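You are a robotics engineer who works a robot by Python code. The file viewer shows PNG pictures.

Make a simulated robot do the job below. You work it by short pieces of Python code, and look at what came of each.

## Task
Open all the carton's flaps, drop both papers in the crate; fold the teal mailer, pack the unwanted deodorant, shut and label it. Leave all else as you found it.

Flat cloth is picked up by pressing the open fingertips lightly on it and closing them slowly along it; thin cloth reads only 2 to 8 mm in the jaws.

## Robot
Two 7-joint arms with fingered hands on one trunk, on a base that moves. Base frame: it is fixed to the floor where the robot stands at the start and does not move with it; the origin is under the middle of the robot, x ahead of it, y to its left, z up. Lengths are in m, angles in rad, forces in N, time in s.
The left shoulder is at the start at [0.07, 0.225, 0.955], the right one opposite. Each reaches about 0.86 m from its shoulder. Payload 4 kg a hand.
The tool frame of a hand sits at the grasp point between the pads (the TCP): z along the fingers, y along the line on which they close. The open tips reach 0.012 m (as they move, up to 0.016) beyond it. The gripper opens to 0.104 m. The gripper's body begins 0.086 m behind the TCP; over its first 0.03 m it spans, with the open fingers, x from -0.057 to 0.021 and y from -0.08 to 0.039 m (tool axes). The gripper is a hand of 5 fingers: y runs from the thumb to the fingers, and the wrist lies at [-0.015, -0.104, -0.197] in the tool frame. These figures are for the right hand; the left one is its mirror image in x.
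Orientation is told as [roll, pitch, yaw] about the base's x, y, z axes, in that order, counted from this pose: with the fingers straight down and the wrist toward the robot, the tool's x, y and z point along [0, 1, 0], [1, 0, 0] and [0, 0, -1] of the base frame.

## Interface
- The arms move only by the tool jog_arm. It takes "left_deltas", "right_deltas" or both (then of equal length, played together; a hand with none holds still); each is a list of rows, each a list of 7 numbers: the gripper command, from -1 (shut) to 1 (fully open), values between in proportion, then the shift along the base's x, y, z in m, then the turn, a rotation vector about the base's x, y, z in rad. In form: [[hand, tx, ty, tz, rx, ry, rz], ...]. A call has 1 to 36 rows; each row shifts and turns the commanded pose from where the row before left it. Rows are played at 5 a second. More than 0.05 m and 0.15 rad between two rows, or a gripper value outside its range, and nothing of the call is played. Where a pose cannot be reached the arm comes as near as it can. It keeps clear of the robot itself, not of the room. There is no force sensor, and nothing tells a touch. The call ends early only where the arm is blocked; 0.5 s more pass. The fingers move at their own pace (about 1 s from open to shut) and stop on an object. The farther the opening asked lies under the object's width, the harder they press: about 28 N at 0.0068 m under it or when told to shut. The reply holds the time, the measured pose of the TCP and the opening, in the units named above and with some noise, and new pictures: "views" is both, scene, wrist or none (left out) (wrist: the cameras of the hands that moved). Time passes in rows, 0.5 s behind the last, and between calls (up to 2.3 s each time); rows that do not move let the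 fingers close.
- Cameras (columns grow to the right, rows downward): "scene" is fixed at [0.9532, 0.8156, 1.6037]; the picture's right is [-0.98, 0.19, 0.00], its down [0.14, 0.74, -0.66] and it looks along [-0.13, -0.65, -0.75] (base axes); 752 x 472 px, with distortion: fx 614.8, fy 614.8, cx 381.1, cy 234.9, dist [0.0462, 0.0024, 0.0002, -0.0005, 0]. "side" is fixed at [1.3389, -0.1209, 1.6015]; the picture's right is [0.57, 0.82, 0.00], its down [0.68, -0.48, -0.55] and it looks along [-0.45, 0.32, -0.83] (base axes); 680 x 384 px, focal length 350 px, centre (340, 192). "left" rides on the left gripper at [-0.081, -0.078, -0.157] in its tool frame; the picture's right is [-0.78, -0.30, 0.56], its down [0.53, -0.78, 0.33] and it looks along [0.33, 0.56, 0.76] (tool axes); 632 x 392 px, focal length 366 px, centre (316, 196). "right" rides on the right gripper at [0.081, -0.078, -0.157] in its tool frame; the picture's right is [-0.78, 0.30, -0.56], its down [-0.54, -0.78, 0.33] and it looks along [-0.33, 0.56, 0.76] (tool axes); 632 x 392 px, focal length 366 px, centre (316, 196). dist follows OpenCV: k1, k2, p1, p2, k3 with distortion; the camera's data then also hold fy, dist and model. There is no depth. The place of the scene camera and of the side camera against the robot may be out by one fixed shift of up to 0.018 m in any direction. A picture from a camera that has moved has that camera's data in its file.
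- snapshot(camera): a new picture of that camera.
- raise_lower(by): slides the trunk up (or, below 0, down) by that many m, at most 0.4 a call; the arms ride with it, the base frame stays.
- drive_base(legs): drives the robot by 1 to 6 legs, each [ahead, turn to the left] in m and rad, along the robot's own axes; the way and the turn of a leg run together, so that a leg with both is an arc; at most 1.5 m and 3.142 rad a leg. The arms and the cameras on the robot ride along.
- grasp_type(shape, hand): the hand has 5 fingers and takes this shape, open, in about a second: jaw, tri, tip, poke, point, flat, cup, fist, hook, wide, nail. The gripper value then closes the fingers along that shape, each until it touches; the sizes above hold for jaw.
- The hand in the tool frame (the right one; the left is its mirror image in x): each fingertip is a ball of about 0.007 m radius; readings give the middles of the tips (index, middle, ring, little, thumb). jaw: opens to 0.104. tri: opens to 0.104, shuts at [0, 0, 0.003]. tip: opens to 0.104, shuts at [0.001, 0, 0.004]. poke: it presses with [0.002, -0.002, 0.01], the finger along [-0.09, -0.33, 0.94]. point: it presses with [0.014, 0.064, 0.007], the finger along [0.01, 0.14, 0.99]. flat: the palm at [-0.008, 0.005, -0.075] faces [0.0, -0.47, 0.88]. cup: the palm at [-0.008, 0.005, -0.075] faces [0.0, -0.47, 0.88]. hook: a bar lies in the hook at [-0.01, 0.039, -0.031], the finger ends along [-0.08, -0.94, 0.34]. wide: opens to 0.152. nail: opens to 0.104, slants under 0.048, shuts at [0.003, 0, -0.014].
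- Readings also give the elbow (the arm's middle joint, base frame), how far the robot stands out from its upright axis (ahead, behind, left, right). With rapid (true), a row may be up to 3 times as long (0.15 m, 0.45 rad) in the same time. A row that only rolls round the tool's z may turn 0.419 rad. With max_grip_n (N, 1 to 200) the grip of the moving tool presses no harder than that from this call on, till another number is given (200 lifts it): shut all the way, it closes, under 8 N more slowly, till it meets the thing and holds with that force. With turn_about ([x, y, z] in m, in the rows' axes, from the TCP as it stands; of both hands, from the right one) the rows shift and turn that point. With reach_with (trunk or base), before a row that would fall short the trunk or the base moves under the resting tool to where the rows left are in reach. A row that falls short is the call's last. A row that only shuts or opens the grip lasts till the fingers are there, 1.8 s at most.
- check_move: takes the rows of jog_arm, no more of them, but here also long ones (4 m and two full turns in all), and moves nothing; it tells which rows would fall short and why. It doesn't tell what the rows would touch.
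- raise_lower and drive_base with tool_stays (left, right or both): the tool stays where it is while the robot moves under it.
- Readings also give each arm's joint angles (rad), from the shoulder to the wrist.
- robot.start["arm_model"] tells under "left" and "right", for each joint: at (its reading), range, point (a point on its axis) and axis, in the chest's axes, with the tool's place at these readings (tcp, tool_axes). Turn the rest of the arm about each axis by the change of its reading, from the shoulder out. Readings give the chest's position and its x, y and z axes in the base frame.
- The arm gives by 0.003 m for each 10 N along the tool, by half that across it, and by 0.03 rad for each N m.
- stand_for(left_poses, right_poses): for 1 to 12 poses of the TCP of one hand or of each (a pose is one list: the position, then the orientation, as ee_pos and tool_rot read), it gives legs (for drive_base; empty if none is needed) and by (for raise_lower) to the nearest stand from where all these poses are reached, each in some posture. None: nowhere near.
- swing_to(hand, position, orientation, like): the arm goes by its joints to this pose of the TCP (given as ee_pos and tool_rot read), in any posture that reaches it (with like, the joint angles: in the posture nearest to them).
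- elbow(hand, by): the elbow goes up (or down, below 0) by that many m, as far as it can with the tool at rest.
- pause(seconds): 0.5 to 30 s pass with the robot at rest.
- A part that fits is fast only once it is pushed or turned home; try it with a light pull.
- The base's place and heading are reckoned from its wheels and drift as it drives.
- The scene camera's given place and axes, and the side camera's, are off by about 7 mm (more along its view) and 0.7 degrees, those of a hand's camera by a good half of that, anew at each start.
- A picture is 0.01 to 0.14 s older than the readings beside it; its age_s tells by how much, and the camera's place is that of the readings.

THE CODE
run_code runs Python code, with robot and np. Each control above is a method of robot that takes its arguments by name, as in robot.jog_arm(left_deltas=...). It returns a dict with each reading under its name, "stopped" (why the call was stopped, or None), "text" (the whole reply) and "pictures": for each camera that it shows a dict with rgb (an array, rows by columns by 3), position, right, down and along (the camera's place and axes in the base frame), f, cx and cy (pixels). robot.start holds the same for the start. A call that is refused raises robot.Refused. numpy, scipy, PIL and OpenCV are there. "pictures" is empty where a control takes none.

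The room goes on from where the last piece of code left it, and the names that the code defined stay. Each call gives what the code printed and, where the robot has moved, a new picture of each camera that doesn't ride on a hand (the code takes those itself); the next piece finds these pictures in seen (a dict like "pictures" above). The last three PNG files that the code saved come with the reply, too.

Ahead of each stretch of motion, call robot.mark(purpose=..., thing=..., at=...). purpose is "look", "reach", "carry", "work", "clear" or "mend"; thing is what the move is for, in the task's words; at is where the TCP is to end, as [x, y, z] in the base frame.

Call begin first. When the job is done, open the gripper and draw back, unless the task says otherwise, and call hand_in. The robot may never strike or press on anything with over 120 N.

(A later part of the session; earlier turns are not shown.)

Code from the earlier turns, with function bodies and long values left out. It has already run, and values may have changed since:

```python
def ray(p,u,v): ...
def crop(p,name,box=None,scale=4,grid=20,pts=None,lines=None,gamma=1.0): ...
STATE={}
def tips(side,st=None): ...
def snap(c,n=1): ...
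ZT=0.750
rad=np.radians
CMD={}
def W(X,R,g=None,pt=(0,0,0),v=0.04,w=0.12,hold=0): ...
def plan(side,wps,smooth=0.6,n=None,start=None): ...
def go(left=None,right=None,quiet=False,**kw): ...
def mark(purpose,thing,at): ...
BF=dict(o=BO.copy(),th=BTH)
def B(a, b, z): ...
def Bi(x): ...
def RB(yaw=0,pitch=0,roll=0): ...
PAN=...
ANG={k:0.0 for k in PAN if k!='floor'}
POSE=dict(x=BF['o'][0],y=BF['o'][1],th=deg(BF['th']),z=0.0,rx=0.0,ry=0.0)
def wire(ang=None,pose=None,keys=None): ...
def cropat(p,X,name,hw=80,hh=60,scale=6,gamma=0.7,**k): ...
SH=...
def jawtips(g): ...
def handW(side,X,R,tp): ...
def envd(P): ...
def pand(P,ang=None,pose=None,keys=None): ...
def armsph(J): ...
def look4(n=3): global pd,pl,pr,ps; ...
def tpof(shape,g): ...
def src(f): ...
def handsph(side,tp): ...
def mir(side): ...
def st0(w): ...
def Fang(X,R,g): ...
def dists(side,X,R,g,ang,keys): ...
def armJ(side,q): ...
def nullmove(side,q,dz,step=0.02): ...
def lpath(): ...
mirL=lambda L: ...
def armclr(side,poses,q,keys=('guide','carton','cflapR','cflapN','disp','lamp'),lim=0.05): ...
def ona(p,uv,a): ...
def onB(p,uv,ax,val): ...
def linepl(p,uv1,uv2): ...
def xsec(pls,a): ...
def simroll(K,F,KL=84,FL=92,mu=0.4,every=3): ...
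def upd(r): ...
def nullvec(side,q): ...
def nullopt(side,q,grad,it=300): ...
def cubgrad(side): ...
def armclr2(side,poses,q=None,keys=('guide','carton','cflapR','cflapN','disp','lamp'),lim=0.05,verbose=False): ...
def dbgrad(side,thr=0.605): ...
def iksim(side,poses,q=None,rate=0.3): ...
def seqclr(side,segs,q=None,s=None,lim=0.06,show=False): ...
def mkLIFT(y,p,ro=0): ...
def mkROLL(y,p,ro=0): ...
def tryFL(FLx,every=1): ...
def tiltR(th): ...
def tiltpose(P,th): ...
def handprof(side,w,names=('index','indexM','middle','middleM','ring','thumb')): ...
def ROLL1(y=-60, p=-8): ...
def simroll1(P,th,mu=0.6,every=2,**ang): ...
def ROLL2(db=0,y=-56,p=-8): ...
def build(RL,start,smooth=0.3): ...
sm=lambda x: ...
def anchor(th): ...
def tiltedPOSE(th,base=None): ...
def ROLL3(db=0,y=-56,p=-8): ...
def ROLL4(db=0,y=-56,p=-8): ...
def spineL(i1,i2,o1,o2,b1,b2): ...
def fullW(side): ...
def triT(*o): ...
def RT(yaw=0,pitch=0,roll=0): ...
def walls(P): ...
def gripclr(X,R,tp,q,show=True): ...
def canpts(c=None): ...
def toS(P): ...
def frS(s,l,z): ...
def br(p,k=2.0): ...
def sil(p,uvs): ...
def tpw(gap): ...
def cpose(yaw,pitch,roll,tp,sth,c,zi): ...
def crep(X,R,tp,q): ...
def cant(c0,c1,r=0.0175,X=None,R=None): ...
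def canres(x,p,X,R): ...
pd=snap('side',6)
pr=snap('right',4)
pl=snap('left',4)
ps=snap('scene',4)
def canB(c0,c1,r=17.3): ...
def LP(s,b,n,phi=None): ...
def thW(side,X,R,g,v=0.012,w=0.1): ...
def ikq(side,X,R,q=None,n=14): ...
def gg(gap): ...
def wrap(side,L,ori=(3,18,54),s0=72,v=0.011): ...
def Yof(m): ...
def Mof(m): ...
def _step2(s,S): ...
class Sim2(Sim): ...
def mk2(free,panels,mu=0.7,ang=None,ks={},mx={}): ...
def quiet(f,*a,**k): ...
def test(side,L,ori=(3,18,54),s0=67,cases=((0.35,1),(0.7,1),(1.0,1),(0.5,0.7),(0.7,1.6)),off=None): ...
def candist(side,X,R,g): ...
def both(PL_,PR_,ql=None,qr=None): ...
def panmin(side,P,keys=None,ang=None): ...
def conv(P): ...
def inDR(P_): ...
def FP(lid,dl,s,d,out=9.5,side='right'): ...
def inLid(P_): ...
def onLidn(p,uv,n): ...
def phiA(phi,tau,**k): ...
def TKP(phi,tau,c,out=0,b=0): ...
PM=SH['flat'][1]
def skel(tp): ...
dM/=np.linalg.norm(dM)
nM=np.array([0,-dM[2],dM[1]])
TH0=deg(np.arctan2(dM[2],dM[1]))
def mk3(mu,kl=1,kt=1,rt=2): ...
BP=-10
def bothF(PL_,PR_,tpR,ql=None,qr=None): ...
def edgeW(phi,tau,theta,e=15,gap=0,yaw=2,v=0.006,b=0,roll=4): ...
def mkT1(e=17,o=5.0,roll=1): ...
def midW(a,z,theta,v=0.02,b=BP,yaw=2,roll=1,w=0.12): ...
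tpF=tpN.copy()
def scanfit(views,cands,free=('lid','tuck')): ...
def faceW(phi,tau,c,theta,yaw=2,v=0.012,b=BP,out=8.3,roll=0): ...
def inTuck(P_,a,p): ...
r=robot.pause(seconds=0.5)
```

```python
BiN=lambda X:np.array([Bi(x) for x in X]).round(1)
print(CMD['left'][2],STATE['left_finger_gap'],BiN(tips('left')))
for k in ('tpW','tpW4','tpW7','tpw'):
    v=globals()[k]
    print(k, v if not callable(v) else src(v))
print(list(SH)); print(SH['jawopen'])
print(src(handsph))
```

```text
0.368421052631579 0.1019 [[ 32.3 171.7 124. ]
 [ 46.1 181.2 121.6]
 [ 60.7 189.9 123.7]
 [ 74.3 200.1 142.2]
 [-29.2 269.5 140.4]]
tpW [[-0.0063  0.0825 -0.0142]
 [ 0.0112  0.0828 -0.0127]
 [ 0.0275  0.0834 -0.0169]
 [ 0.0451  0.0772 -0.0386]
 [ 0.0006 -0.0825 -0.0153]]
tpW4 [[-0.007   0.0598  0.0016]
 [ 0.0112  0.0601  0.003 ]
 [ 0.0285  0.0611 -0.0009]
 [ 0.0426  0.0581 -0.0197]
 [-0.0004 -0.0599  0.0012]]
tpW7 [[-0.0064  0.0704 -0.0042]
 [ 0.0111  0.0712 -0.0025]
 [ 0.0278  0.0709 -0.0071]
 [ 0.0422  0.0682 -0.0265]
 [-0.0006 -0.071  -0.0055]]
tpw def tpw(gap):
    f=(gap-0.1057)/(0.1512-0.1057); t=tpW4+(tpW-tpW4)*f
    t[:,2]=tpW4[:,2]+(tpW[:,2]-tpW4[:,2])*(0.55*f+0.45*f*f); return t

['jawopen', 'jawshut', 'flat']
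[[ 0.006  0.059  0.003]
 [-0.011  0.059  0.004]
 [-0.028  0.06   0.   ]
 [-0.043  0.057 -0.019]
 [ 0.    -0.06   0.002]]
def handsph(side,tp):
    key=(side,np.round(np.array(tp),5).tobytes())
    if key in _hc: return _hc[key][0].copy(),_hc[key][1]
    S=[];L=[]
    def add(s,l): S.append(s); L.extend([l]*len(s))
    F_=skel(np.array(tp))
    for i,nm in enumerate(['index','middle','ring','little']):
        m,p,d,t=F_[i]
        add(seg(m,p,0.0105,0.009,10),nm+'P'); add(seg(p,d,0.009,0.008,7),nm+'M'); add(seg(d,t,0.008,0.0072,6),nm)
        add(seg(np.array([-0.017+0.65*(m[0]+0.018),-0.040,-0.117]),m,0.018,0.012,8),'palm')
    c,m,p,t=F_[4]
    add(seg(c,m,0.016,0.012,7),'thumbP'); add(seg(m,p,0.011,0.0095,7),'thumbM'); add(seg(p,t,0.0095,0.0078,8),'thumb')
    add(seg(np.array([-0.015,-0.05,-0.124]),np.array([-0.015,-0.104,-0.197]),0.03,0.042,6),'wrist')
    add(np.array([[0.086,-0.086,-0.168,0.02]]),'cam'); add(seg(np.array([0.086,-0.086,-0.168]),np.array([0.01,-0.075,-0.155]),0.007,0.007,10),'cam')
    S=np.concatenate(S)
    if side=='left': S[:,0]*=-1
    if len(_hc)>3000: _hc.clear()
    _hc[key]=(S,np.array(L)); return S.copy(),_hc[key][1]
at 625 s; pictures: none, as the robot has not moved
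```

```python
def tpWd(gw):
    gap=(gw+1)*0.076
    return jawtips(gap/0.052-1) if gap<=0.104 else tpw(max(gap+0.0,0.1057))*[-1,1,1]
def panminT(side,P,tpf,keys=None,ang=None):
    m={}
    for i,(X,R,g) in enumerate(P):
        S,L=handW(side,X,R,tpf(g)); D=pand(S[:,:3],ang[i] if isinstance(ang,list) else ang,None,keys)
        for k,d in D.items():
            d=d-S[:,3]
            if d.min()<m.get(k,(0.025,))[0]: m[k]=(d.min(),i,L[d.argmin()])
    return ' '.join('%s/%s@%d:%.0f'%(k,v[2],v[1],1000*v[0]) for k,v in m.items())
def lw(a,b,z,y,p,ro,gw,v=0.03): return W(B(a,b,z),RB(y,p,ro),g=gw,pt=tpWd(gw)[0]*mir('left'),v=v)
for gw,b,y,p,ro in ((0.37,32,-55,5,0),(0.7,15,-55,5,0),(1,0,-55,5,0),(1,-5,-55,10,0),(1,0,-50,10,0),(1,0,-50,10,-8),(1,0,-50,10,8),(1,-8,-60,10,0),(1,5,-45,10,0)):
    w=lw(87,b,50,y,p,ro,gw); s=st0(w); P=[tuple(s)]
    o=iksim('left',[tuple(CMD['left'])]+P*6,None)
    print(gw,b,y,p,ro,'thumb',Bi(s[0]+s[1]@(tpWd(gw)[4]*mir('left'))).round(0),'ik',round(o[-1][2],4),o[-1][0].round(2),'|',panminT('left',P,tpWd,ang=phiA(40,66)),'|',panminT('left',P,tpWd,keys=['lid','DL'],ang=phiA(28,66)))
```

```text
0.37 32 -55 5 0 thumb [ 24. 133.  61.] ik 0.0001 [ 1.16  0.07 -1.58  0.86  1.45 -0.73 -0.31] | K/indexM@0:-2 KL/thumb@0:11 L1/thumb@0:7 L2/thumb@0:8 L3/thumb@0:13 lid/indexM@0:-2 DL/thumbP@0:1 | lid/indexM@0:-2 DL/thumbM@0:9
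0.7 15 -55 5 0 thumb [ 11. 136.  63.] ik 0.0001 [ 1.15  0.07 -1.59  0.88  1.41 -0.72 -0.27] | K/indexM@0:-4 FL/thumb@0:21 KL/thumb@0:14 L1/thumb@0:9 L2/thumb@0:10 L3/thumb@0:15 lid/thumbP@0:-6 DL/thumbP@0:-5 | lid/indexM@0:-3 DL/thumbP@0:7
1 0 -55 5 0 thumb [ -2. 139.  66.] ik 0.0002 [ 1.13  0.07 -1.59  0.89  1.38 -0.71 -0.24] | K/indexM@0:-5 FL/thumb@0:21 KL/thumb@0:21 L1/thumb@0:13 L2/thumb@0:14 L3/thumb@0:19 lid/thumbP@0:-11 DL/thumbP@0:-10 | lid/indexM@0:-4 DL/thumbP@0:2
1 -5 -55 10 0 thumb [ -1. 133.  80.] ik 0.0001 [ 1.16 -0.   -1.6   0.81  1.4  -0.81 -0.24] | K/indexM@0:-4 FL/thumb@0:24 KL/thumb@0:23 L1/thumb@0:10 L2/thumb@0:11 L3/thumb@0:16 lid/thumbP@0:-10 DL/thumbP@0:-8 | lid/indexM@0:-3 DL/thumbM@0:5
1 0 -50 10 0 thumb [-13. 129.  80.] ik 0.0002 [ 1.16  0.03 -1.62  0.89  1.3  -0.8  -0.05] | K/indexM@0:-4 FL/thumb@0:18 L1/thumb@0:8 L2/thumb@0:8 L3/thumb@0:13 lid/thumbP@0:-12 DL/thumbP@0:-12 | lid/indexM@0:-3 DL/thumbM@0:-1
1 0 -50 10 -8 thumb [-13. 130.  79.] ik 0.0002 [ 1.15  0.01 -1.58  0.78  1.51 -0.82 -0.21] | K/indexM@0:-2 FL/thumb@0:17 L1/thumb@0:7 L2/thumb@0:8 L3/thumb@0:13 lid/thumbP@0:-9 DL/thumbP@0:-10 | lid/indexM@0:-1 DL/thumbM@0:4
1 0 -50 10 8 thumb [-13. 129.  81.] ik 0.0001 [ 1.17  0.04 -1.66  0.99  1.09 -0.81  0.09] | K/indexM@0:-6 FL/thumb@0:18 L1/thumb@0:8 L2/thumb@0:8 L3/thumb@0:13 lid/thumbP@0:-13 DL/thumbP@0:-12 tuck/thumbP@0:24 | lid/indexM@0:-5 DL/thumbM@0:-5
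1 -8 -60 10 0 thumb [ 11. 137.  80.] ik 0.0001 [ 1.16 -0.04 -1.58  0.71  1.49 -0.83 -0.44] | K/indexM@0:-3 KL/thumb@0:22 L1/thumb@0:14 L2/thumb@0:15 L3/thumb@0:19 lid/indexM@0:-3 DL/thumbP@0:-2 | lid/indexM@0:-3 DL/thumbM@0:11
1 5 -45 10 0 thumb [-23. 125.  80.] ik 0.0002 [ 1.16  0.05 -1.63  0.96  1.21 -0.81  0.13] | K/indexM@0:-4 FL/thumb@0:12 L1/thumb@0:5 L2/thumb@0:5 L3/thumb@0:9 lid/thumbP@0:-13 DL/thumbP@0:-11 tuck/thumbP@0:22 | lid/thumbM@0:-5 DL/thumbM@0:-6
at 625 s; pictures: none, as the robot has not moved
```

```python
for gw,a,b,z,y,p,ro in ((1,90,-8,52,-60,10,-5),(1,90,-5,52,-58,10,-5),(1,90,-5,55,-58,12,-5),(1,90,-10,55,-62,10,0),(0.85,90,0,55,-60,10,-5)):
    w=lw(a,b,z,y,p,ro,gw); s=st0(w); P=[tuple(s)]
    o=iksim('left',[tuple(CMD['left'])]+P*6,None)
    print(gw,b,y,p,ro,'thumb',Bi(s[0]+s[1]@(tpWd(gw)[4]*mir('left'))).round(0),'ik',round(o[-1][2],4),o[-1][0].round(2),'|',panminT('left',P,tpWd,ang=phiA(33,60)))
PR=plan('right',[faceW(46,65,30.5,25,out=7.5,b=-10.4,v=0.02),faceW(39,62,30,25,out=7.5,b=-10.4,v=0.02),faceW(32,59,29.5,25,out=7.5,b=-10.4,v=0.02)])
print(len(PR),panminT('right',PR[-1:],lambda g:tpF,ang=phiA(32,59)))
print(armclr('right',PR,None,lim=0.08))
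PL=plan('left',[lw(75,105,120,-58,10,-5,1.0,v=0.025)])
print(len(PL),panminT('left',PL,tpWd,ang=phiA(53,68)),'|',panminT('left',PL,tpWd,ang=phiA(33,60)))
print(bothF([(X,R,1) for X,R,g in PL],PR,tpF))
```

```text
1 -8 -60 10 -5 thumb [ 14. 137.  81.] ik 0.0 [ 1.16 -0.09 -1.56  0.56  1.64 -0.88 -0.57] | K/indexM@0:2 KL/thumb@0:22 L1/thumb@0:15 L2/thumb@0:15 L3/thumb@0:20 lid/indexM@0:2 DL/thumbM@0:11
1 -5 -58 10 -5 thumb [  9. 137.  81.] ik 0.0002 [ 1.16 -0.06 -1.57  0.63  1.6  -0.86 -0.48] | K/indexM@0:1 KL/thumb@0:24 L1/thumb@0:15 L2/thumb@0:15 L3/thumb@0:20 lid/indexM@0:2 DL/thumbM@0:10
1 -5 -58 12 -5 thumb [ 10. 136.  90.] ik 0.0 [ 1.18 -0.09 -1.57  0.6   1.6  -0.9  -0.47] | K/index@0:2 L1/thumb@0:20 L2/thumb@0:20 L3/thumb@0:24 lid/indexM@0:3 DL/thumbM@0:13
1 -10 -62 10 0 thumb [ 20. 137.  85.] ik 0.0001 [ 1.17 -0.07 -1.57  0.65  1.54 -0.85 -0.53] | K/indexM@0:1 KL/thumb@0:23 L1/thumb@0:17 L2/thumb@0:17 L3/thumb@0:22 lid/indexM@0:1 DL/thumbM@0:12
0.85 0 -60 10 -5 thumb [ 20. 135.  82.] ik 0.0 [ 1.18 -0.09 -1.56  0.56  1.65 -0.89 -0.57] | K/index@0:2 KL/thumb@0:20 L1/thumb@0:14 L2/thumb@0:14 L3/thumb@0:19 lid/indexM@0:3 DL/thumbM@0:13
6 lid/middle@0:23 tuck/middle@0:-1
('disp/thumb@5:24', np.float64(0.0002), array([ 0.132 ,  0.6771, -1.0382,  2.3272, -0.3574, -1.4675,  1.2221]), np.float64(0.024374998111377742))
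5 lid/index@2:18 DL/index@2:18 | 
([(163, 2, 'indexP', 'index'), (164, 1, 'indexP', 'index'), (166, 3, 'indexP', 'index')], array([ 0.13,  0.68, -1.04,  2.33, -0.36, -1.47,  1.22]), np.float64(0.0002))
at 625 s; pictures: none, as the robot has not moved
```

```python
def armclrT(side,poses,tpf,q=None,keys=('guide','carton','cflapR','cflapN','disp','lamp'),lim=0.06):
    out=iksim(side,poses,q); best={}
    for i,((X,R,g),(qq,J,e)) in enumerate(zip(poses,out)):
        S,L=handW(side,X,R,tpf(g)); A_=armsph(J); S=np.r_[S,A_]; L=np.r_[L,['arm']*len(A_)]; D=envd(S[:,:3]); D['table']=S[:,2]-ZT
        for k in tuple(keys)+('table',):
            d=D[k]-S[:,3]; j=d.argmin()
            if d[j]<best.get(k,(9,))[0]: best[k]=(d[j],str(L[j]),i)
    return ' '.join('%s/%s@%d:%d'%(k,v[1],v[2],v[0]*1000) for k,v in best.items() if v[0]<lim),round(max(o[2] for o in out),4),out[-1][0].round(2)
fF=lambda g:tpF
PR=plan('right',[faceW(46,65,30.5,25,out=7.5,b=-10.4,v=0.008),faceW(39,62,30,25,out=7.5,b=-10.4,v=0.008),faceW(32,59,29.5,25,out=7.5,b=-10.4,v=0.008)])
PL=plan('left',[lw(88,95,110,-58,10,-5,1.0,v=0.025)],n=len(PR))
print(len(PR),armclrT('right',PR,fF),armclrT('left',PL,tpWd))
print(panminT('left',PL,tpWd,ang=phiA(53,68)))
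mark('work','teal mailer lid',PR[-1][0])
go(left=PL,right=PR)
look4(3)
a_,p_=scanfit([ps,pd,pr,pl],[dict(lid=61,tuck=60),dict(lid=58,tuck=64)],('x','y','th','lid','tuck'))
print(inTuck(tips('right'),a_,p_))
crop(br(pr,1.6),'s1.png',None,2,0,lines=wire(a_,p_,keys=['tuck','F','lid']))
crop(br(pl,1.6),'s2.png',None,2,0,lines=wire(a_,p_,keys=['K','DL','lid']))
```

```text
10 ('', np.float64(0.0001), array([ 0.1 ,  0.66, -1.01,  2.33, -0.36, -1.46,  1.2 ])) ('cflapR/thumb@0:52', np.float64(0.0002), array([ 1.25,  0.28, -1.56,  1.01,  1.62, -0.94, -0.42]))
lid/index@5:16 DL/index@5:17
left at T [0.5317 0.3076 0.8586] err mm [ 1.4  0.3 -0.9] rot err [-0.001  0.003  0.007] gap 0.1519 elbow [0.362 0.624 1.146] q [1.264, 0.279, -1.576, 1.016, 1.637, -0.929, -0.414]
right at T [0.2689 0.2111 0.8474] err mm [ 2.2  0.5 -0.3] rot err [-0.001 -0.002  0.   ] gap 0.0958 elbow [-0.041 -0.025  0.983] q [0.182, 0.698, -1.091, 2.328, -0.349, -1.485, 1.265]
t 627.5 chest z 1.2414
{'x': 0.9617, 'y': -0.0193, 'th': -0.8, 'lid': 59.8, 'tuck': 60.7} {'floor': 148, 'F': 50, 'K': 68, 'FL': 9, 'KL': 20, 'L1': 117, 'R1': 75, 'R2': 23, 'lid': 60, 'DR': 20, 'tuck': 68, 'FR': 5, 'KR': 4, 'L2': 32, 'DL': 13}
[[ 43.5  11.8  12.4]
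 [ 32.1 -11.2   5.8]
 [ 40.8 -33.9  10.6]
 [ 59.4 -56.   26.8]
 [ 78.3  40.1  43.4]]
at 628 s; pictures: scene, side, s1.png, s2.png
```

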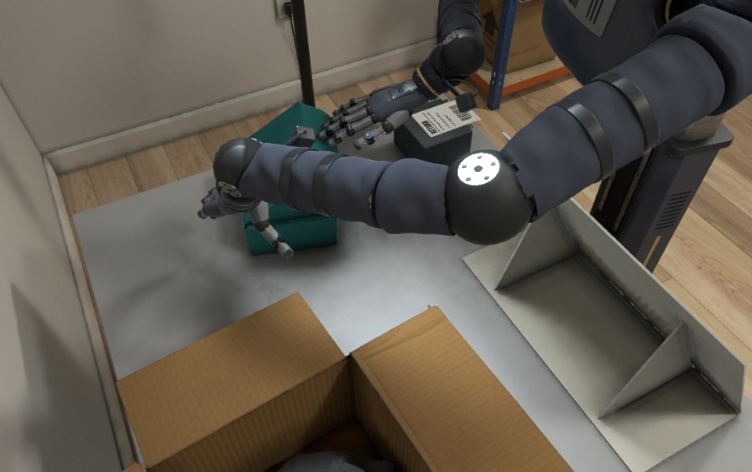

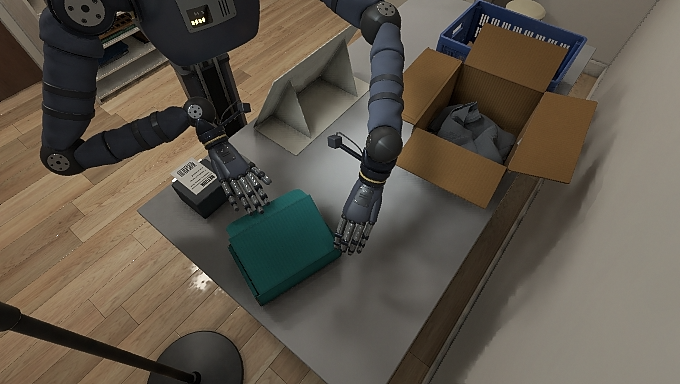

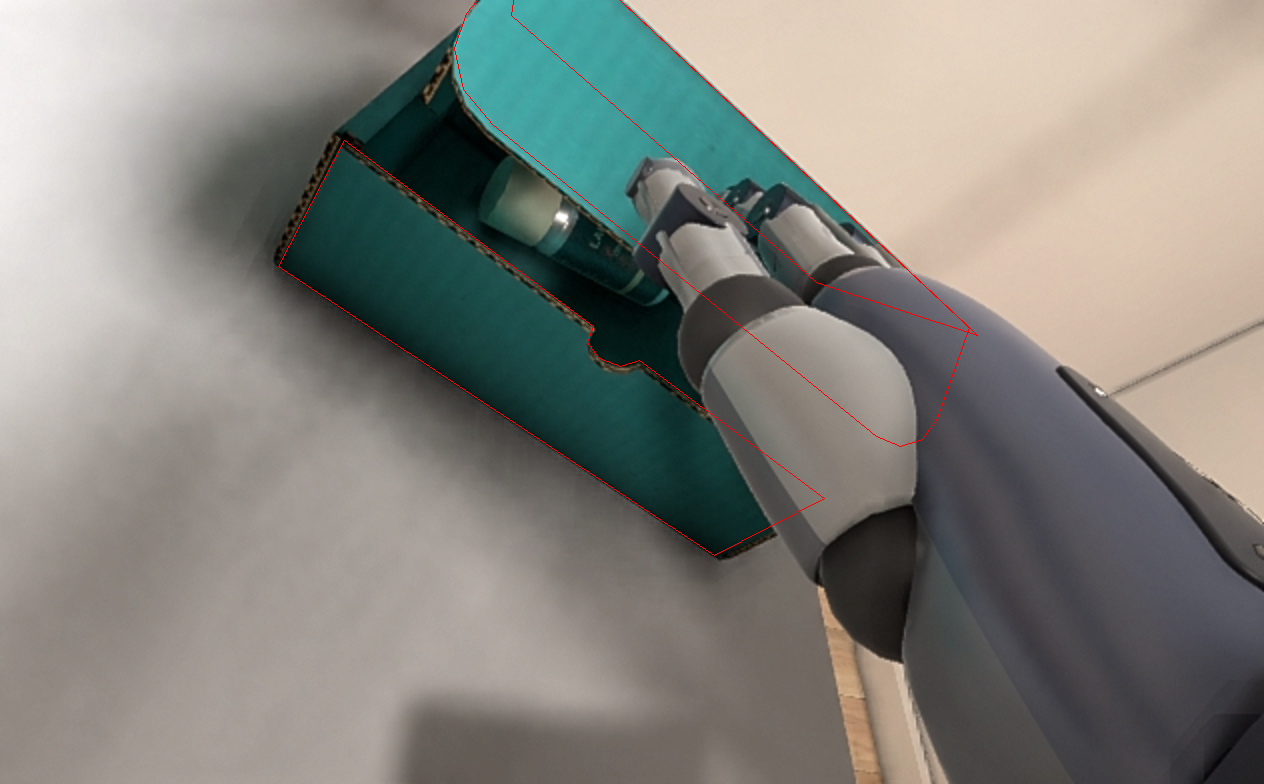

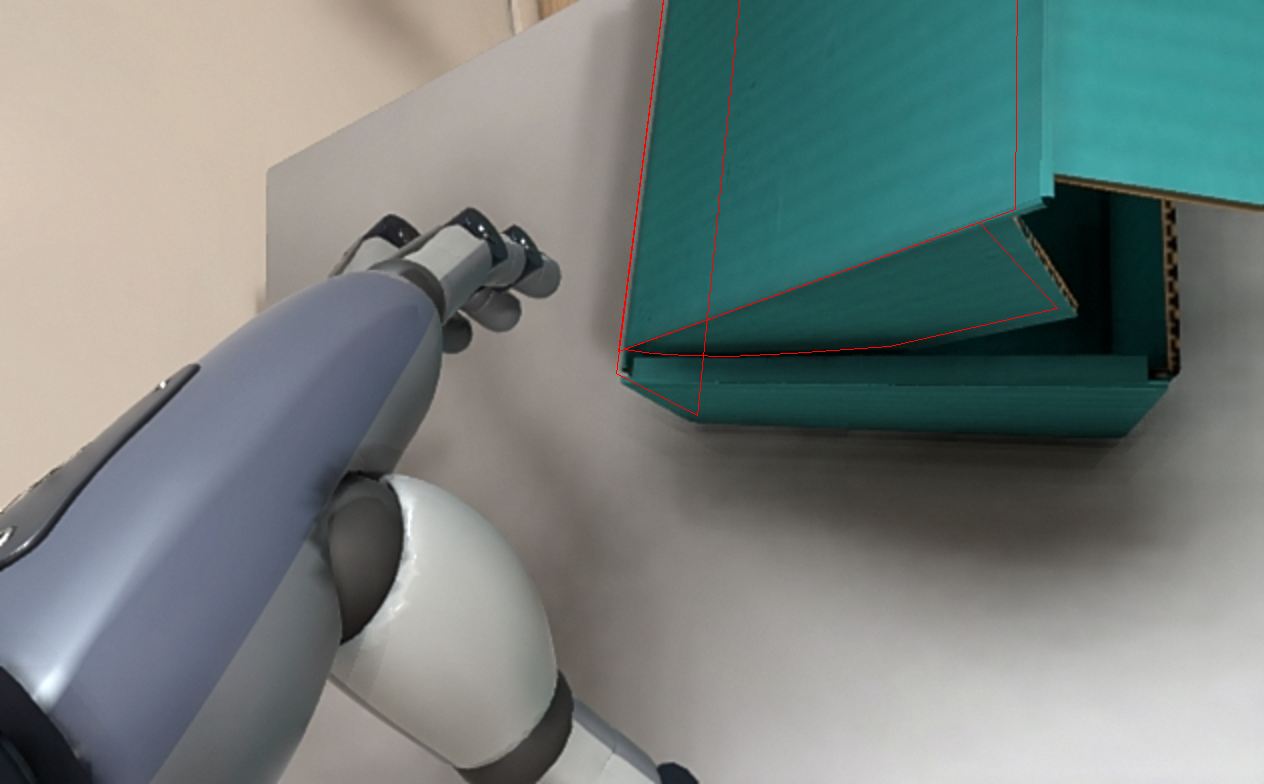

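```python
for k in ('lid','tuck','DL','F'): print(k,PAN[k])
crop(br(pl,1.6),'s1.png',(440,40,632,240),6,20,lines=wire(a_,p_,keys=['F','DL','lid','tuck','L1','L2']))
crop(br(pr,1.6),'s2.png',(120,0,330,170),6,20,lines=wire(a_,p_,keys=['F','DL','lid','tuck','L1','L2']))
cropat(pd,B(-40,0,100),'s3.png',70,60,8,lines=wire(a_,p_,keys=['F','K','lid','tuck']))
```

```text
lid ('K', (142, 0), (0, -1), [(142, -105), (287, -105), (287, 105), (142, 105)])
tuck ('lid', (287, 0), (0, -1), [(287, -100), (328, -100), (339, -97), (347, -89), (350, -78), (350, 78), (347, 89), (339, 97), (328, 100), (287, 100)])
DL ('lid', (0, 105), (1, 0), [(146, 105), (148, 115), (153, 126), (163, 137), (180, 149), (208, 164), (260, 164), (280, 105)])
F ('floor', (-74, 0), (0, 1), [(-74, -113), (-142, -113), (-142, -11), (-134, -8), (-131, 0), (-134, 8), (-142, 11), (-142, 113), (-74, 113)])
at 628 s; pictures: s1.png, s2.png, s3.png
```

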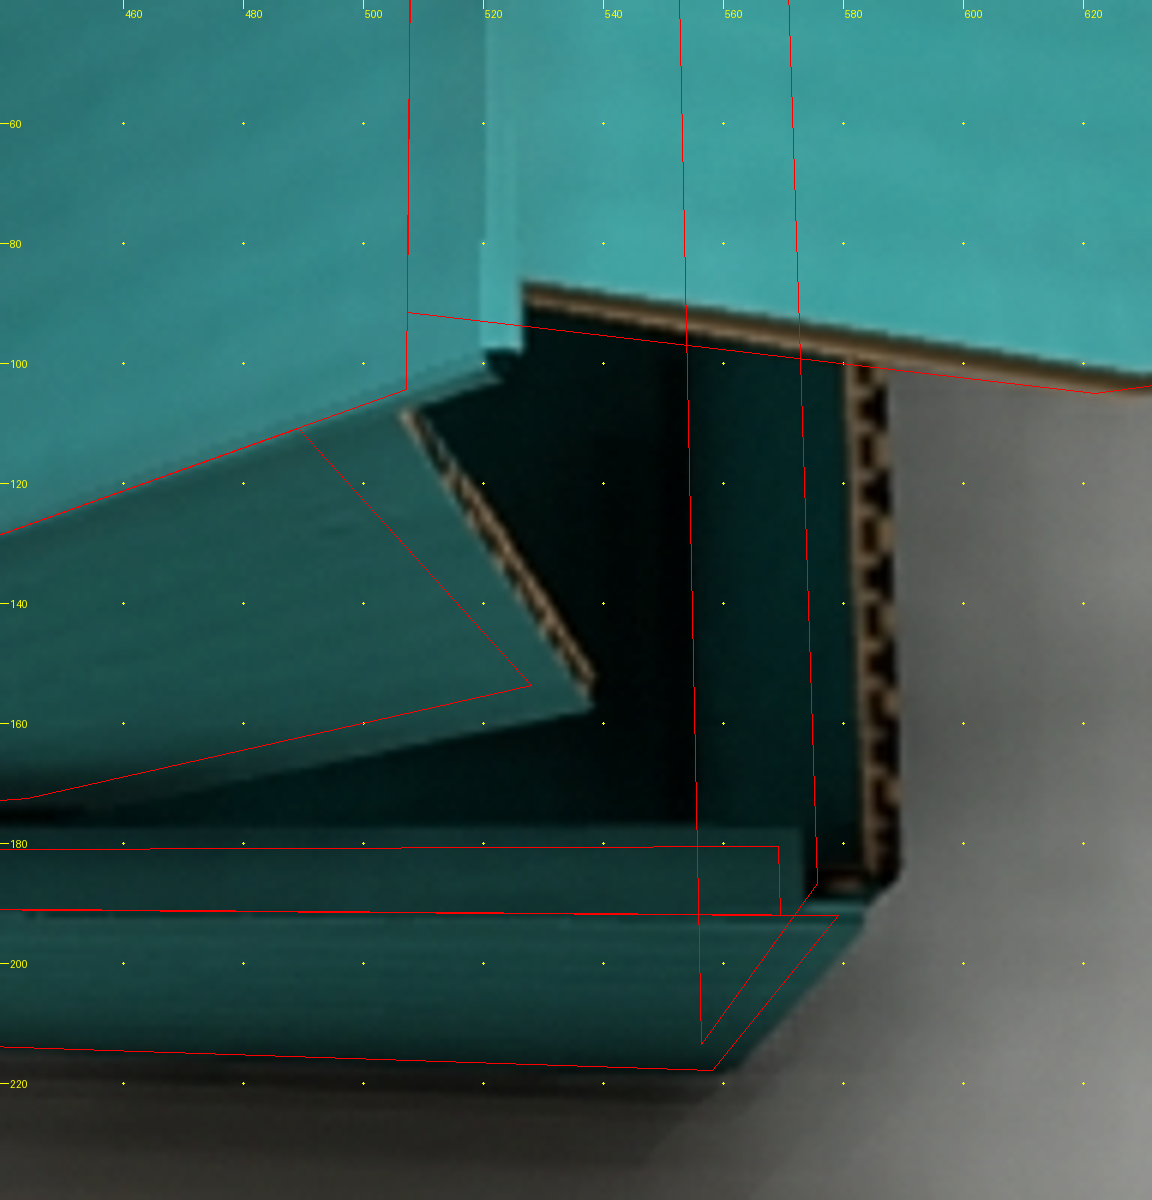

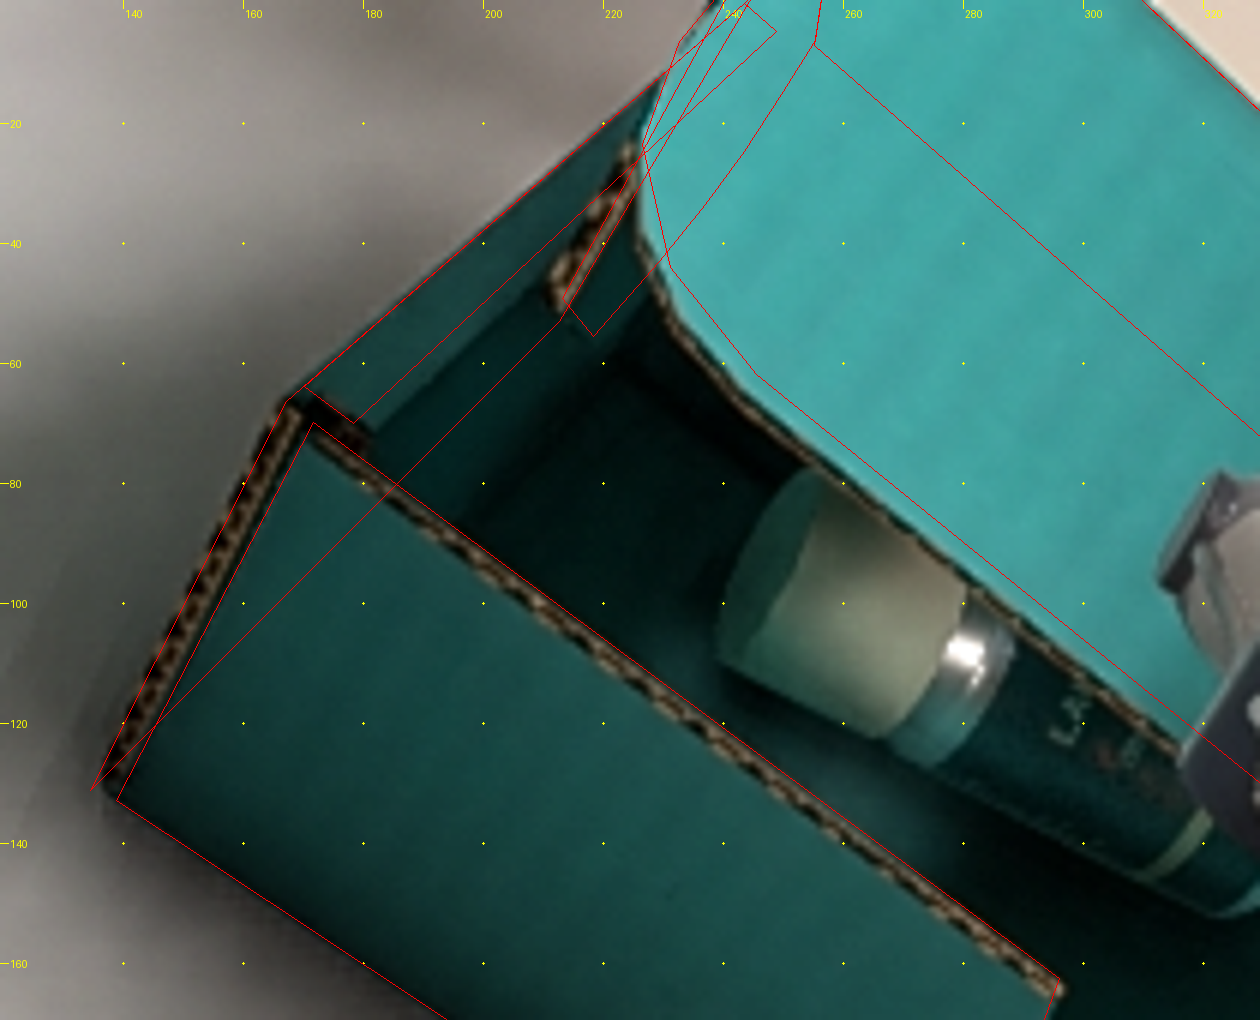

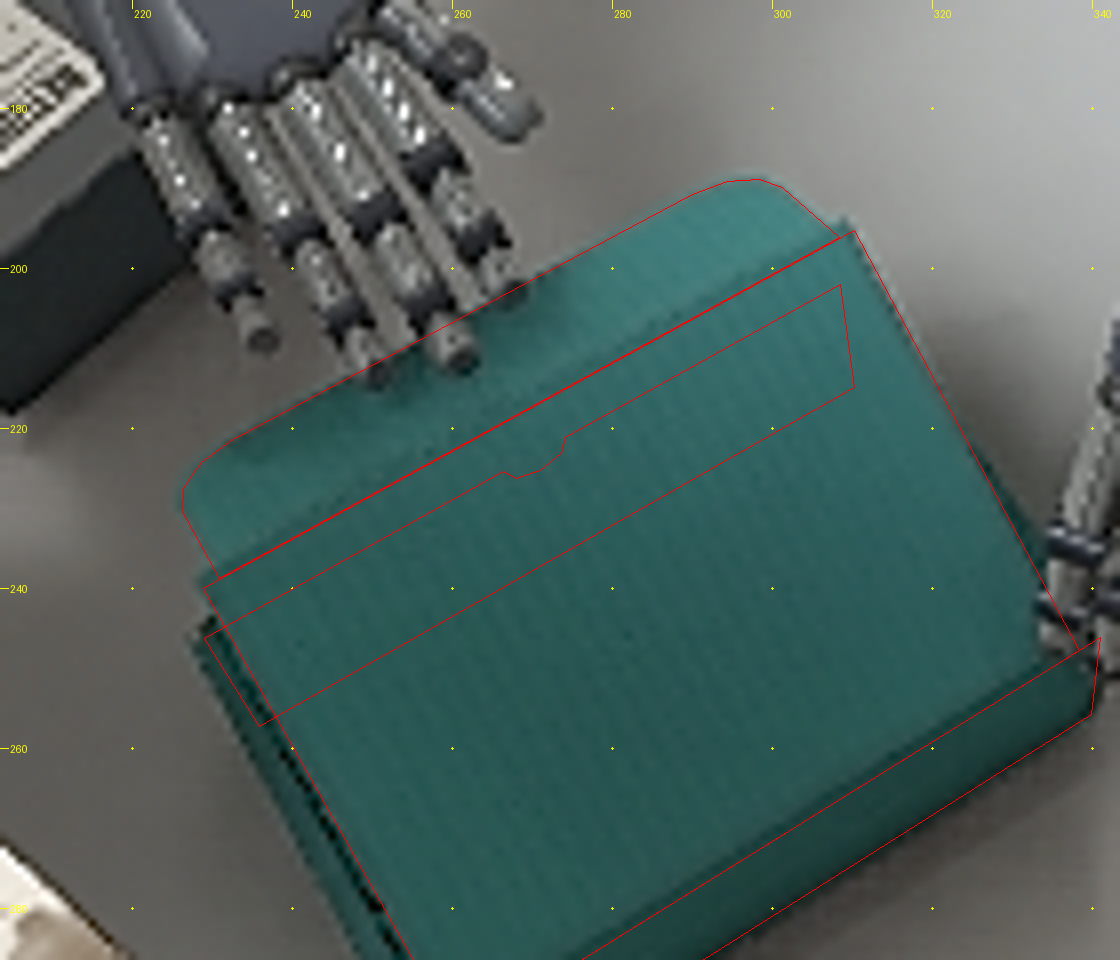

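```python
def app(a,p):
    ANG.update(a);POSE.update(p);BF['o']=np.array([POSE['x'],POSE['y'],ZT]);BF['th']=rad(POSE['th'])
app(a_,p_)
PL=plan('left',[lw(97,30,85,-60,10,-5,1.0,v=0.03),lw(95,-3,58,-60,10,-5,1.0,v=0.025),lw(88,-8,52,-60,10,-5,1.0,v=0.005)])
print(len(PL),panminT('left',PL,tpWd,ang=phiA(34.3,60.7)),armclrT('left',PL,tpWd))
print(panminT('left',PL[:-2],tpWd,ang=phiA(34.3,60.7)))
print(Bi(CMD['right'][0]+CMD['right'][1]@PM), Bi(tips('right')[1]), Bi(TKP(34.3,60.7,32,6,-11)))
for ph,ta,c in ((32,68,31),(30,78,30),(28.5,90,28.5),(27.5,102,27)):
    w=faceW(ph,ta,c,25,out=6.5,b=-11); s=st0(w)
    print(ph,ta,Bi(w['X']).round(1),Bi(TKP(ph,ta,63)).round(1),panminT('right',[tuple(s)],fF,ang=phiA(ph,ta)),armclrT('right',[tuple(s)]*3,fF))
```

```text
9 K/indexM@8:-0 lid/indexM@8:-0 L1/thumb@8:15 L2/thumb@8:15 DL/thumbM@8:9 KL/thumb@8:23 L3/thumb@8:20 ('table/middle@8:41', np.float64(0.0001), array([ 1.16, -0.08, -1.56,  0.58,  1.64, -0.88, -0.56]))
K/indexM@6:2 lid/indexM@6:3 L1/thumb@6:17 L2/thumb@6:18 DL/thumbM@6:13 KL/thumb@6:25 L3/thumb@6:23
[-75.6644 -11.4882 139.1533] [-72.2545 -11.1563 141.7133] [-72.2418 -11.     141.8824]
32 68 [-73.  -11.  132.9] [-95.1  -0.  108.8] lid/middle@0:24 tuck/middle@0:-2 ('', np.float64(0.0001), array([ 0.16,  0.69, -1.07,  2.31, -0.35, -1.45,  1.25]))
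30 78 [-71.6 -11.  123.6] [-88.9  -0.   94.7] lid/middle@0:23 tuck/middle@0:-2 ('', np.float64(0.0), array([ 0.16,  0.69, -1.08,  2.28, -0.36, -1.43,  1.27]))
28.5 90 [-67.9 -11.  116.3] [-78.6  -0.   82.8] lid/middle@0:21 tuck/middle@0:-2 ('', np.float64(0.0), array([ 0.16,  0.69, -1.08,  2.25, -0.36, -1.4 ,  1.28]))
27.5 102 [-63.2 -11.  111.7] [-66.6  -0.   75.3] lid/middle@0:20 tuck/middle@0:-2 ('', np.float64(0.0), array([ 0.17,  0.69, -1.08,  2.23, -0.36, -1.39,  1.28]))
at 628 s; pictures: none, as the robot has not moved
```

```python
mark('reach','teal mailer (back-stop behind its rear wall)',PL[-1][0])
go(left=PL)
pl=snap('left',3)
crop(br(pl,1.6),'s2.png',(160,40,400,240),5,20,lines=wire(keys=['K']))
print(BiN(tips('left')))
PR=plan('right',[faceW(31.5,68,31,25,out=6.5,b=-11,v=0.005),faceW(29.5,78,30,25,out=6.5,b=-11,v=0.005),faceW(28.5,87,29,25,out=6.5,b=-11,v=0.005)])
mark('work','teal mailer tuck',PR[-1][0])
go(right=PR)
look4(3)
a_,p_=scanfit([ps,pd,pr,pl],[dict(lid=65,tuck=85),dict(lid=63,tuck=78)],('x','y','th','lid','tuck'))
print(inTuck(tips('right'),a_,p_)); print(BiN(tips('left')))
crop(br(pr,1.6),'s1.png',None,2,0,lines=wire(a_,p_,keys=['tuck','F','lid']))
crop(br(pl,1.6),'s3.png',None,2,0,lines=wire(a_,p_,keys=['K','DL','lid']))
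```

```text
left at T [0.5044 0.2119 0.8004] err mm [ 0.5  0.9 -1.1] rot err [0.004 0.004 0.003] gap 0.1519 elbow [0.33  0.509 1.114] q [1.169, -0.082, -1.58, 0.583, 1.651, -0.876, -0.548]
t 630.0 chest z 1.2412
[[ 87.6  -5.4  49.7]
 [102.5   2.2  47.2]
 [119.2   9.4  49.9]
 [132.8  22.6  69.1]
 [ 13.  138.3  81.3]]
right at T [0.2734 0.21   0.8264] err mm [0.5 0.7 1. ] rot err [ 0.004 -0.007 -0.003] gap 0.0958 elbow [-0.048 -0.022  0.982] q [0.164, 0.696, -1.094, 2.258, -0.374, -1.41, 1.295]
t 632.4 chest z 1.2412
{'x': 0.9653, 'y': -0.0225, 'th': 0.0, 'lid': 68.4, 'tuck': 75.9} {'floor': 58, 'F': 21, 'K': 70, 'FL': 10, 'KL': 12, 'L1': 61, 'lid': 79, 'DR': 13, 'tuck': 77, 'FR': 14, 'KR': 13, 'R1': 61, 'L2': 22, 'R2': 23, 'DL': 8}
[[ 28.5  16.3  18.7]
 [ 26.4  -7.    7. ]
 [ 27.4 -29.4  16.3]
 [ 38.2 -51.3  38.7]
 [ 47.7  45.1  60.8]]
[[ 91.   -7.8  50.1]
 [103.7   0.7  47.1]
 [120.3   8.   49.9]
 [133.8  21.3  69.1]
 [ 11.7 135.   80.1]]
at 633 s; pictures: scene, side, s2.png, s1.png, s3.png
```

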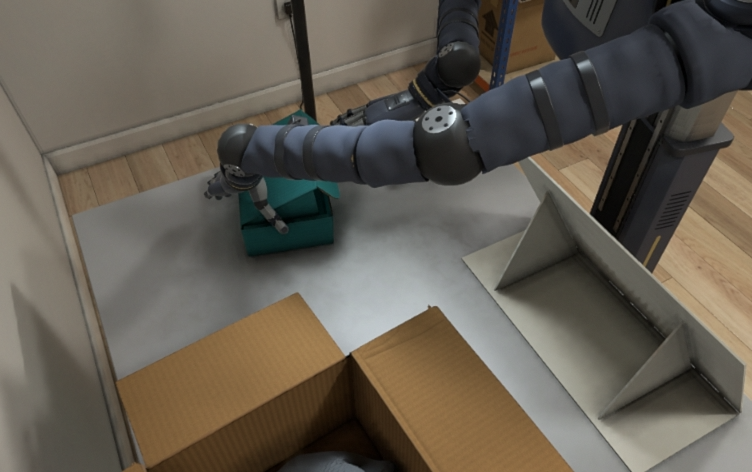

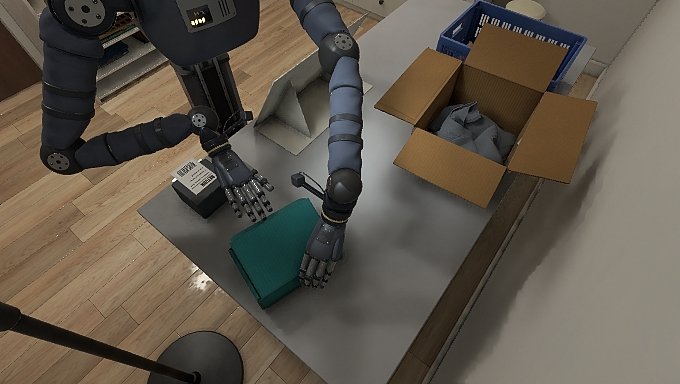

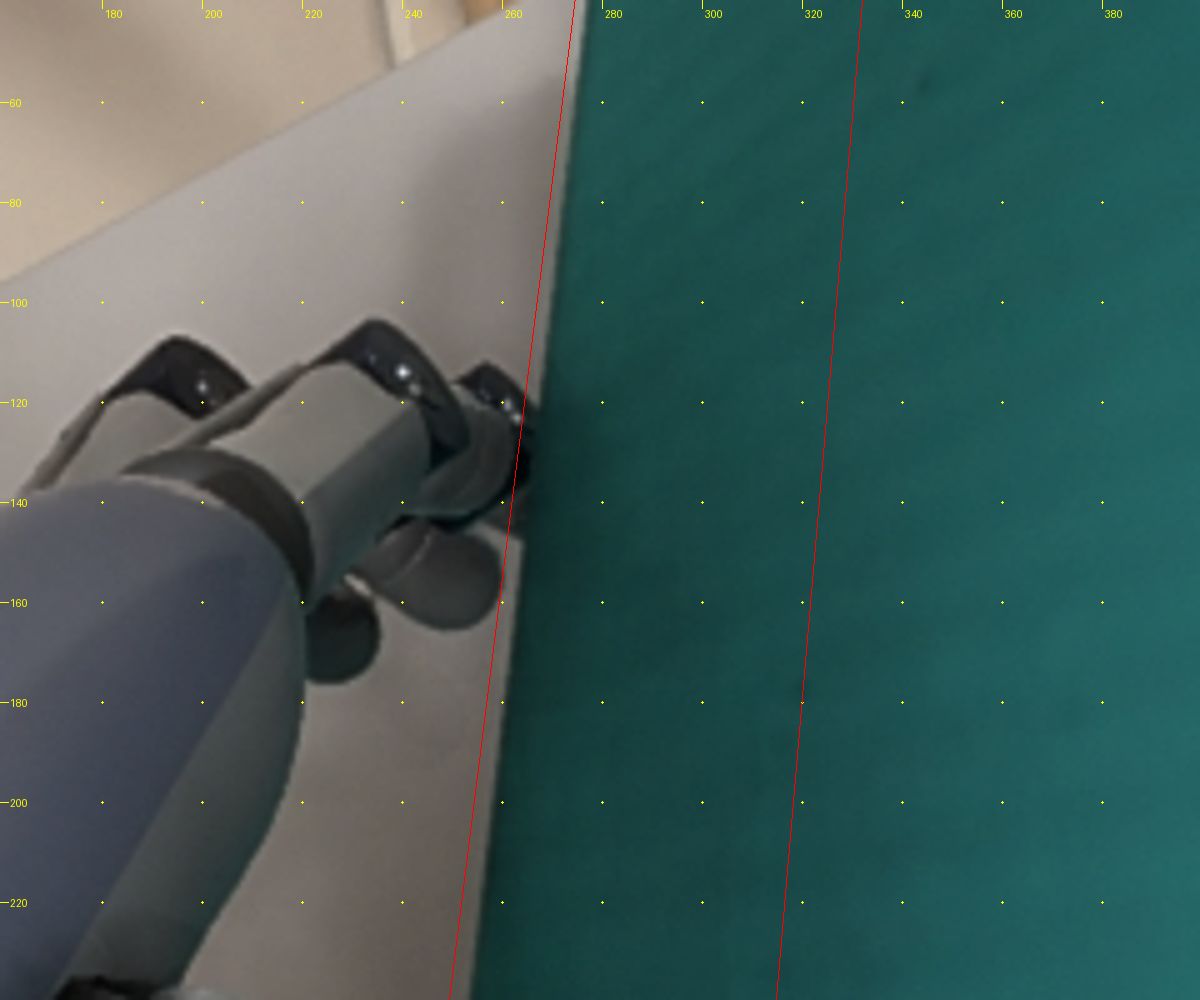

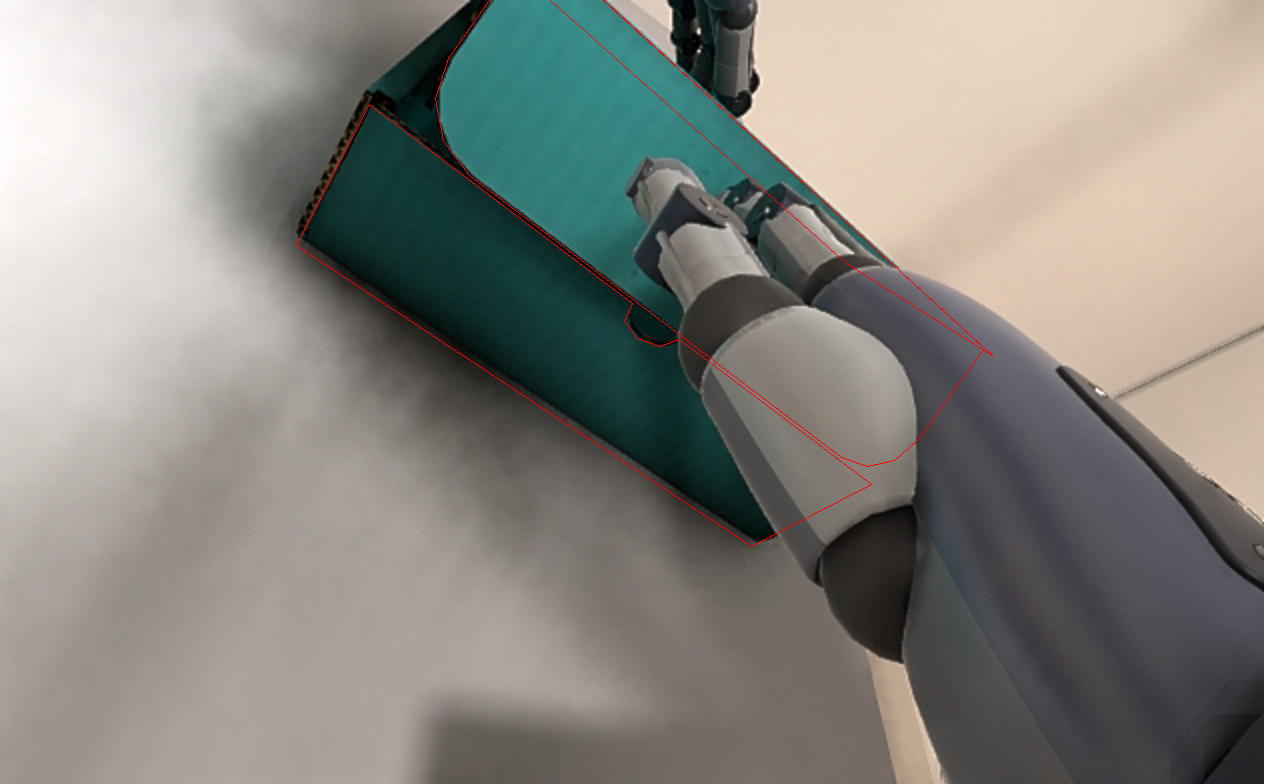

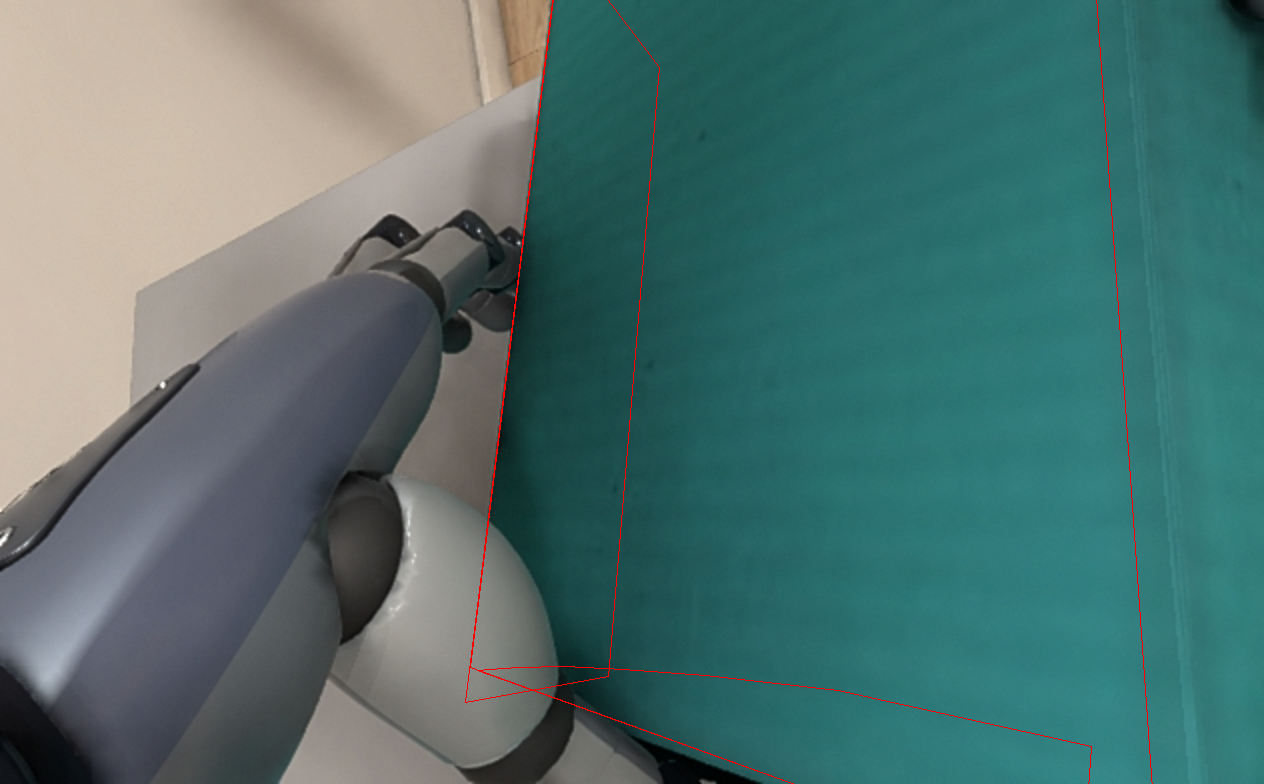

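```python
a1,p1=scanfit([pr],[dict(lid=68,tuck=76)],('x','y','th','lid','tuck'))
print(inTuck(tips('right'),a1,p1)[1])
a2,p2=scanfit([ps,pd,pr],[dict(lid=68,tuck=76)],('x','y','th','lid','tuck'))
print(inTuck(tips('right'),a2,p2)[1])
app(a2,p2)
print('cams',Bi(pl['position']).round(0),Bi(pr['position']).round(0))
ph=180-ANG['K']-ANG['lid']; ta=ANG['tuck']; print(ph,ta)
print('cmd',Bi(CMD['right'][0]+CMD['right'][1]@PM).round(1),'meas',Bi(tips('right')[1]).round(1),'tip',Bi(TKP(ph,ta,63)).round(1),'hinge',Bi(TKP(ph,ta,0)).round(1))
for p_h,t_a,c in ((27,90,24.5),(27.5,102,23),(22,102,23),(17,101,23),(13,99,23)): print(p_h,t_a,Bi(TKP(p_h,t_a,c,7,-7)).round(1),Bi(TKP(p_h,t_a,63)).round(1))
# rays in the a-z plane
def rayaz(p,uv):
    d=ray(p,*uv); d=d[1] if isinstance(d,tuple) else d
    o=Bi(p['position']); e=Bi(p['position']+0.1*d)-o; return o,e/np.linalg.norm(e)
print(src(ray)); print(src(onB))
crop(br(pr,1.8),'s1.png',(130,0,400,200),5,20,lines=wire(keys=['tuck','F','lid']))
crop(br(pl,1.8),'s2.png',(500,0,632,392),3,20,lines=wire(keys=['tuck','lid']))
```

```text
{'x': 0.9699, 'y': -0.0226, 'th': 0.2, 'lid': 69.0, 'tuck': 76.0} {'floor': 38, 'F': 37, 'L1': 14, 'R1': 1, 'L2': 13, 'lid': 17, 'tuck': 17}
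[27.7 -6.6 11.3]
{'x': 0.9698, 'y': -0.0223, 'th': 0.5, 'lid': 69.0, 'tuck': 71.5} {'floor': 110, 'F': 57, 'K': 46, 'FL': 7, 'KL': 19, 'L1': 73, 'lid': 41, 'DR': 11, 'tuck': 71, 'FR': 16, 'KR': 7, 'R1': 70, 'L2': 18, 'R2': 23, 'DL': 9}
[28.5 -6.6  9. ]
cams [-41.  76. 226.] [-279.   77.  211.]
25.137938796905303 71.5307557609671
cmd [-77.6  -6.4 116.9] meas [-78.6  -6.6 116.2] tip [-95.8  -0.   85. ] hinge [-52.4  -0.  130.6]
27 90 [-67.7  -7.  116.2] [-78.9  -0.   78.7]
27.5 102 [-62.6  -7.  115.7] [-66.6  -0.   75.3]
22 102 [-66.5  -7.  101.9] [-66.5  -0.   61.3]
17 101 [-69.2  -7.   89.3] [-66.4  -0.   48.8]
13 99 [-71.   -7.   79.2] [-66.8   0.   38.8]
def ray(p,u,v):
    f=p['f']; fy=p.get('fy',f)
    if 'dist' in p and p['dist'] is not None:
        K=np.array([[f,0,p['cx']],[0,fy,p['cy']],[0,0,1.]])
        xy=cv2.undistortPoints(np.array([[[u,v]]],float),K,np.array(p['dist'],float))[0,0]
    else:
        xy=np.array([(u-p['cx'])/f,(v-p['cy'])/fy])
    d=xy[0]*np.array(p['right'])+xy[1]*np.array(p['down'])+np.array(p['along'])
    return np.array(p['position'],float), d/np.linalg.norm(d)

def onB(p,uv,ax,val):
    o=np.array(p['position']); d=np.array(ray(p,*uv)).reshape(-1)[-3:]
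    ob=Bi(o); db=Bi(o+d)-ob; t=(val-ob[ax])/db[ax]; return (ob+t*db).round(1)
at 633 s; pictures: s1.png, s2.png
```

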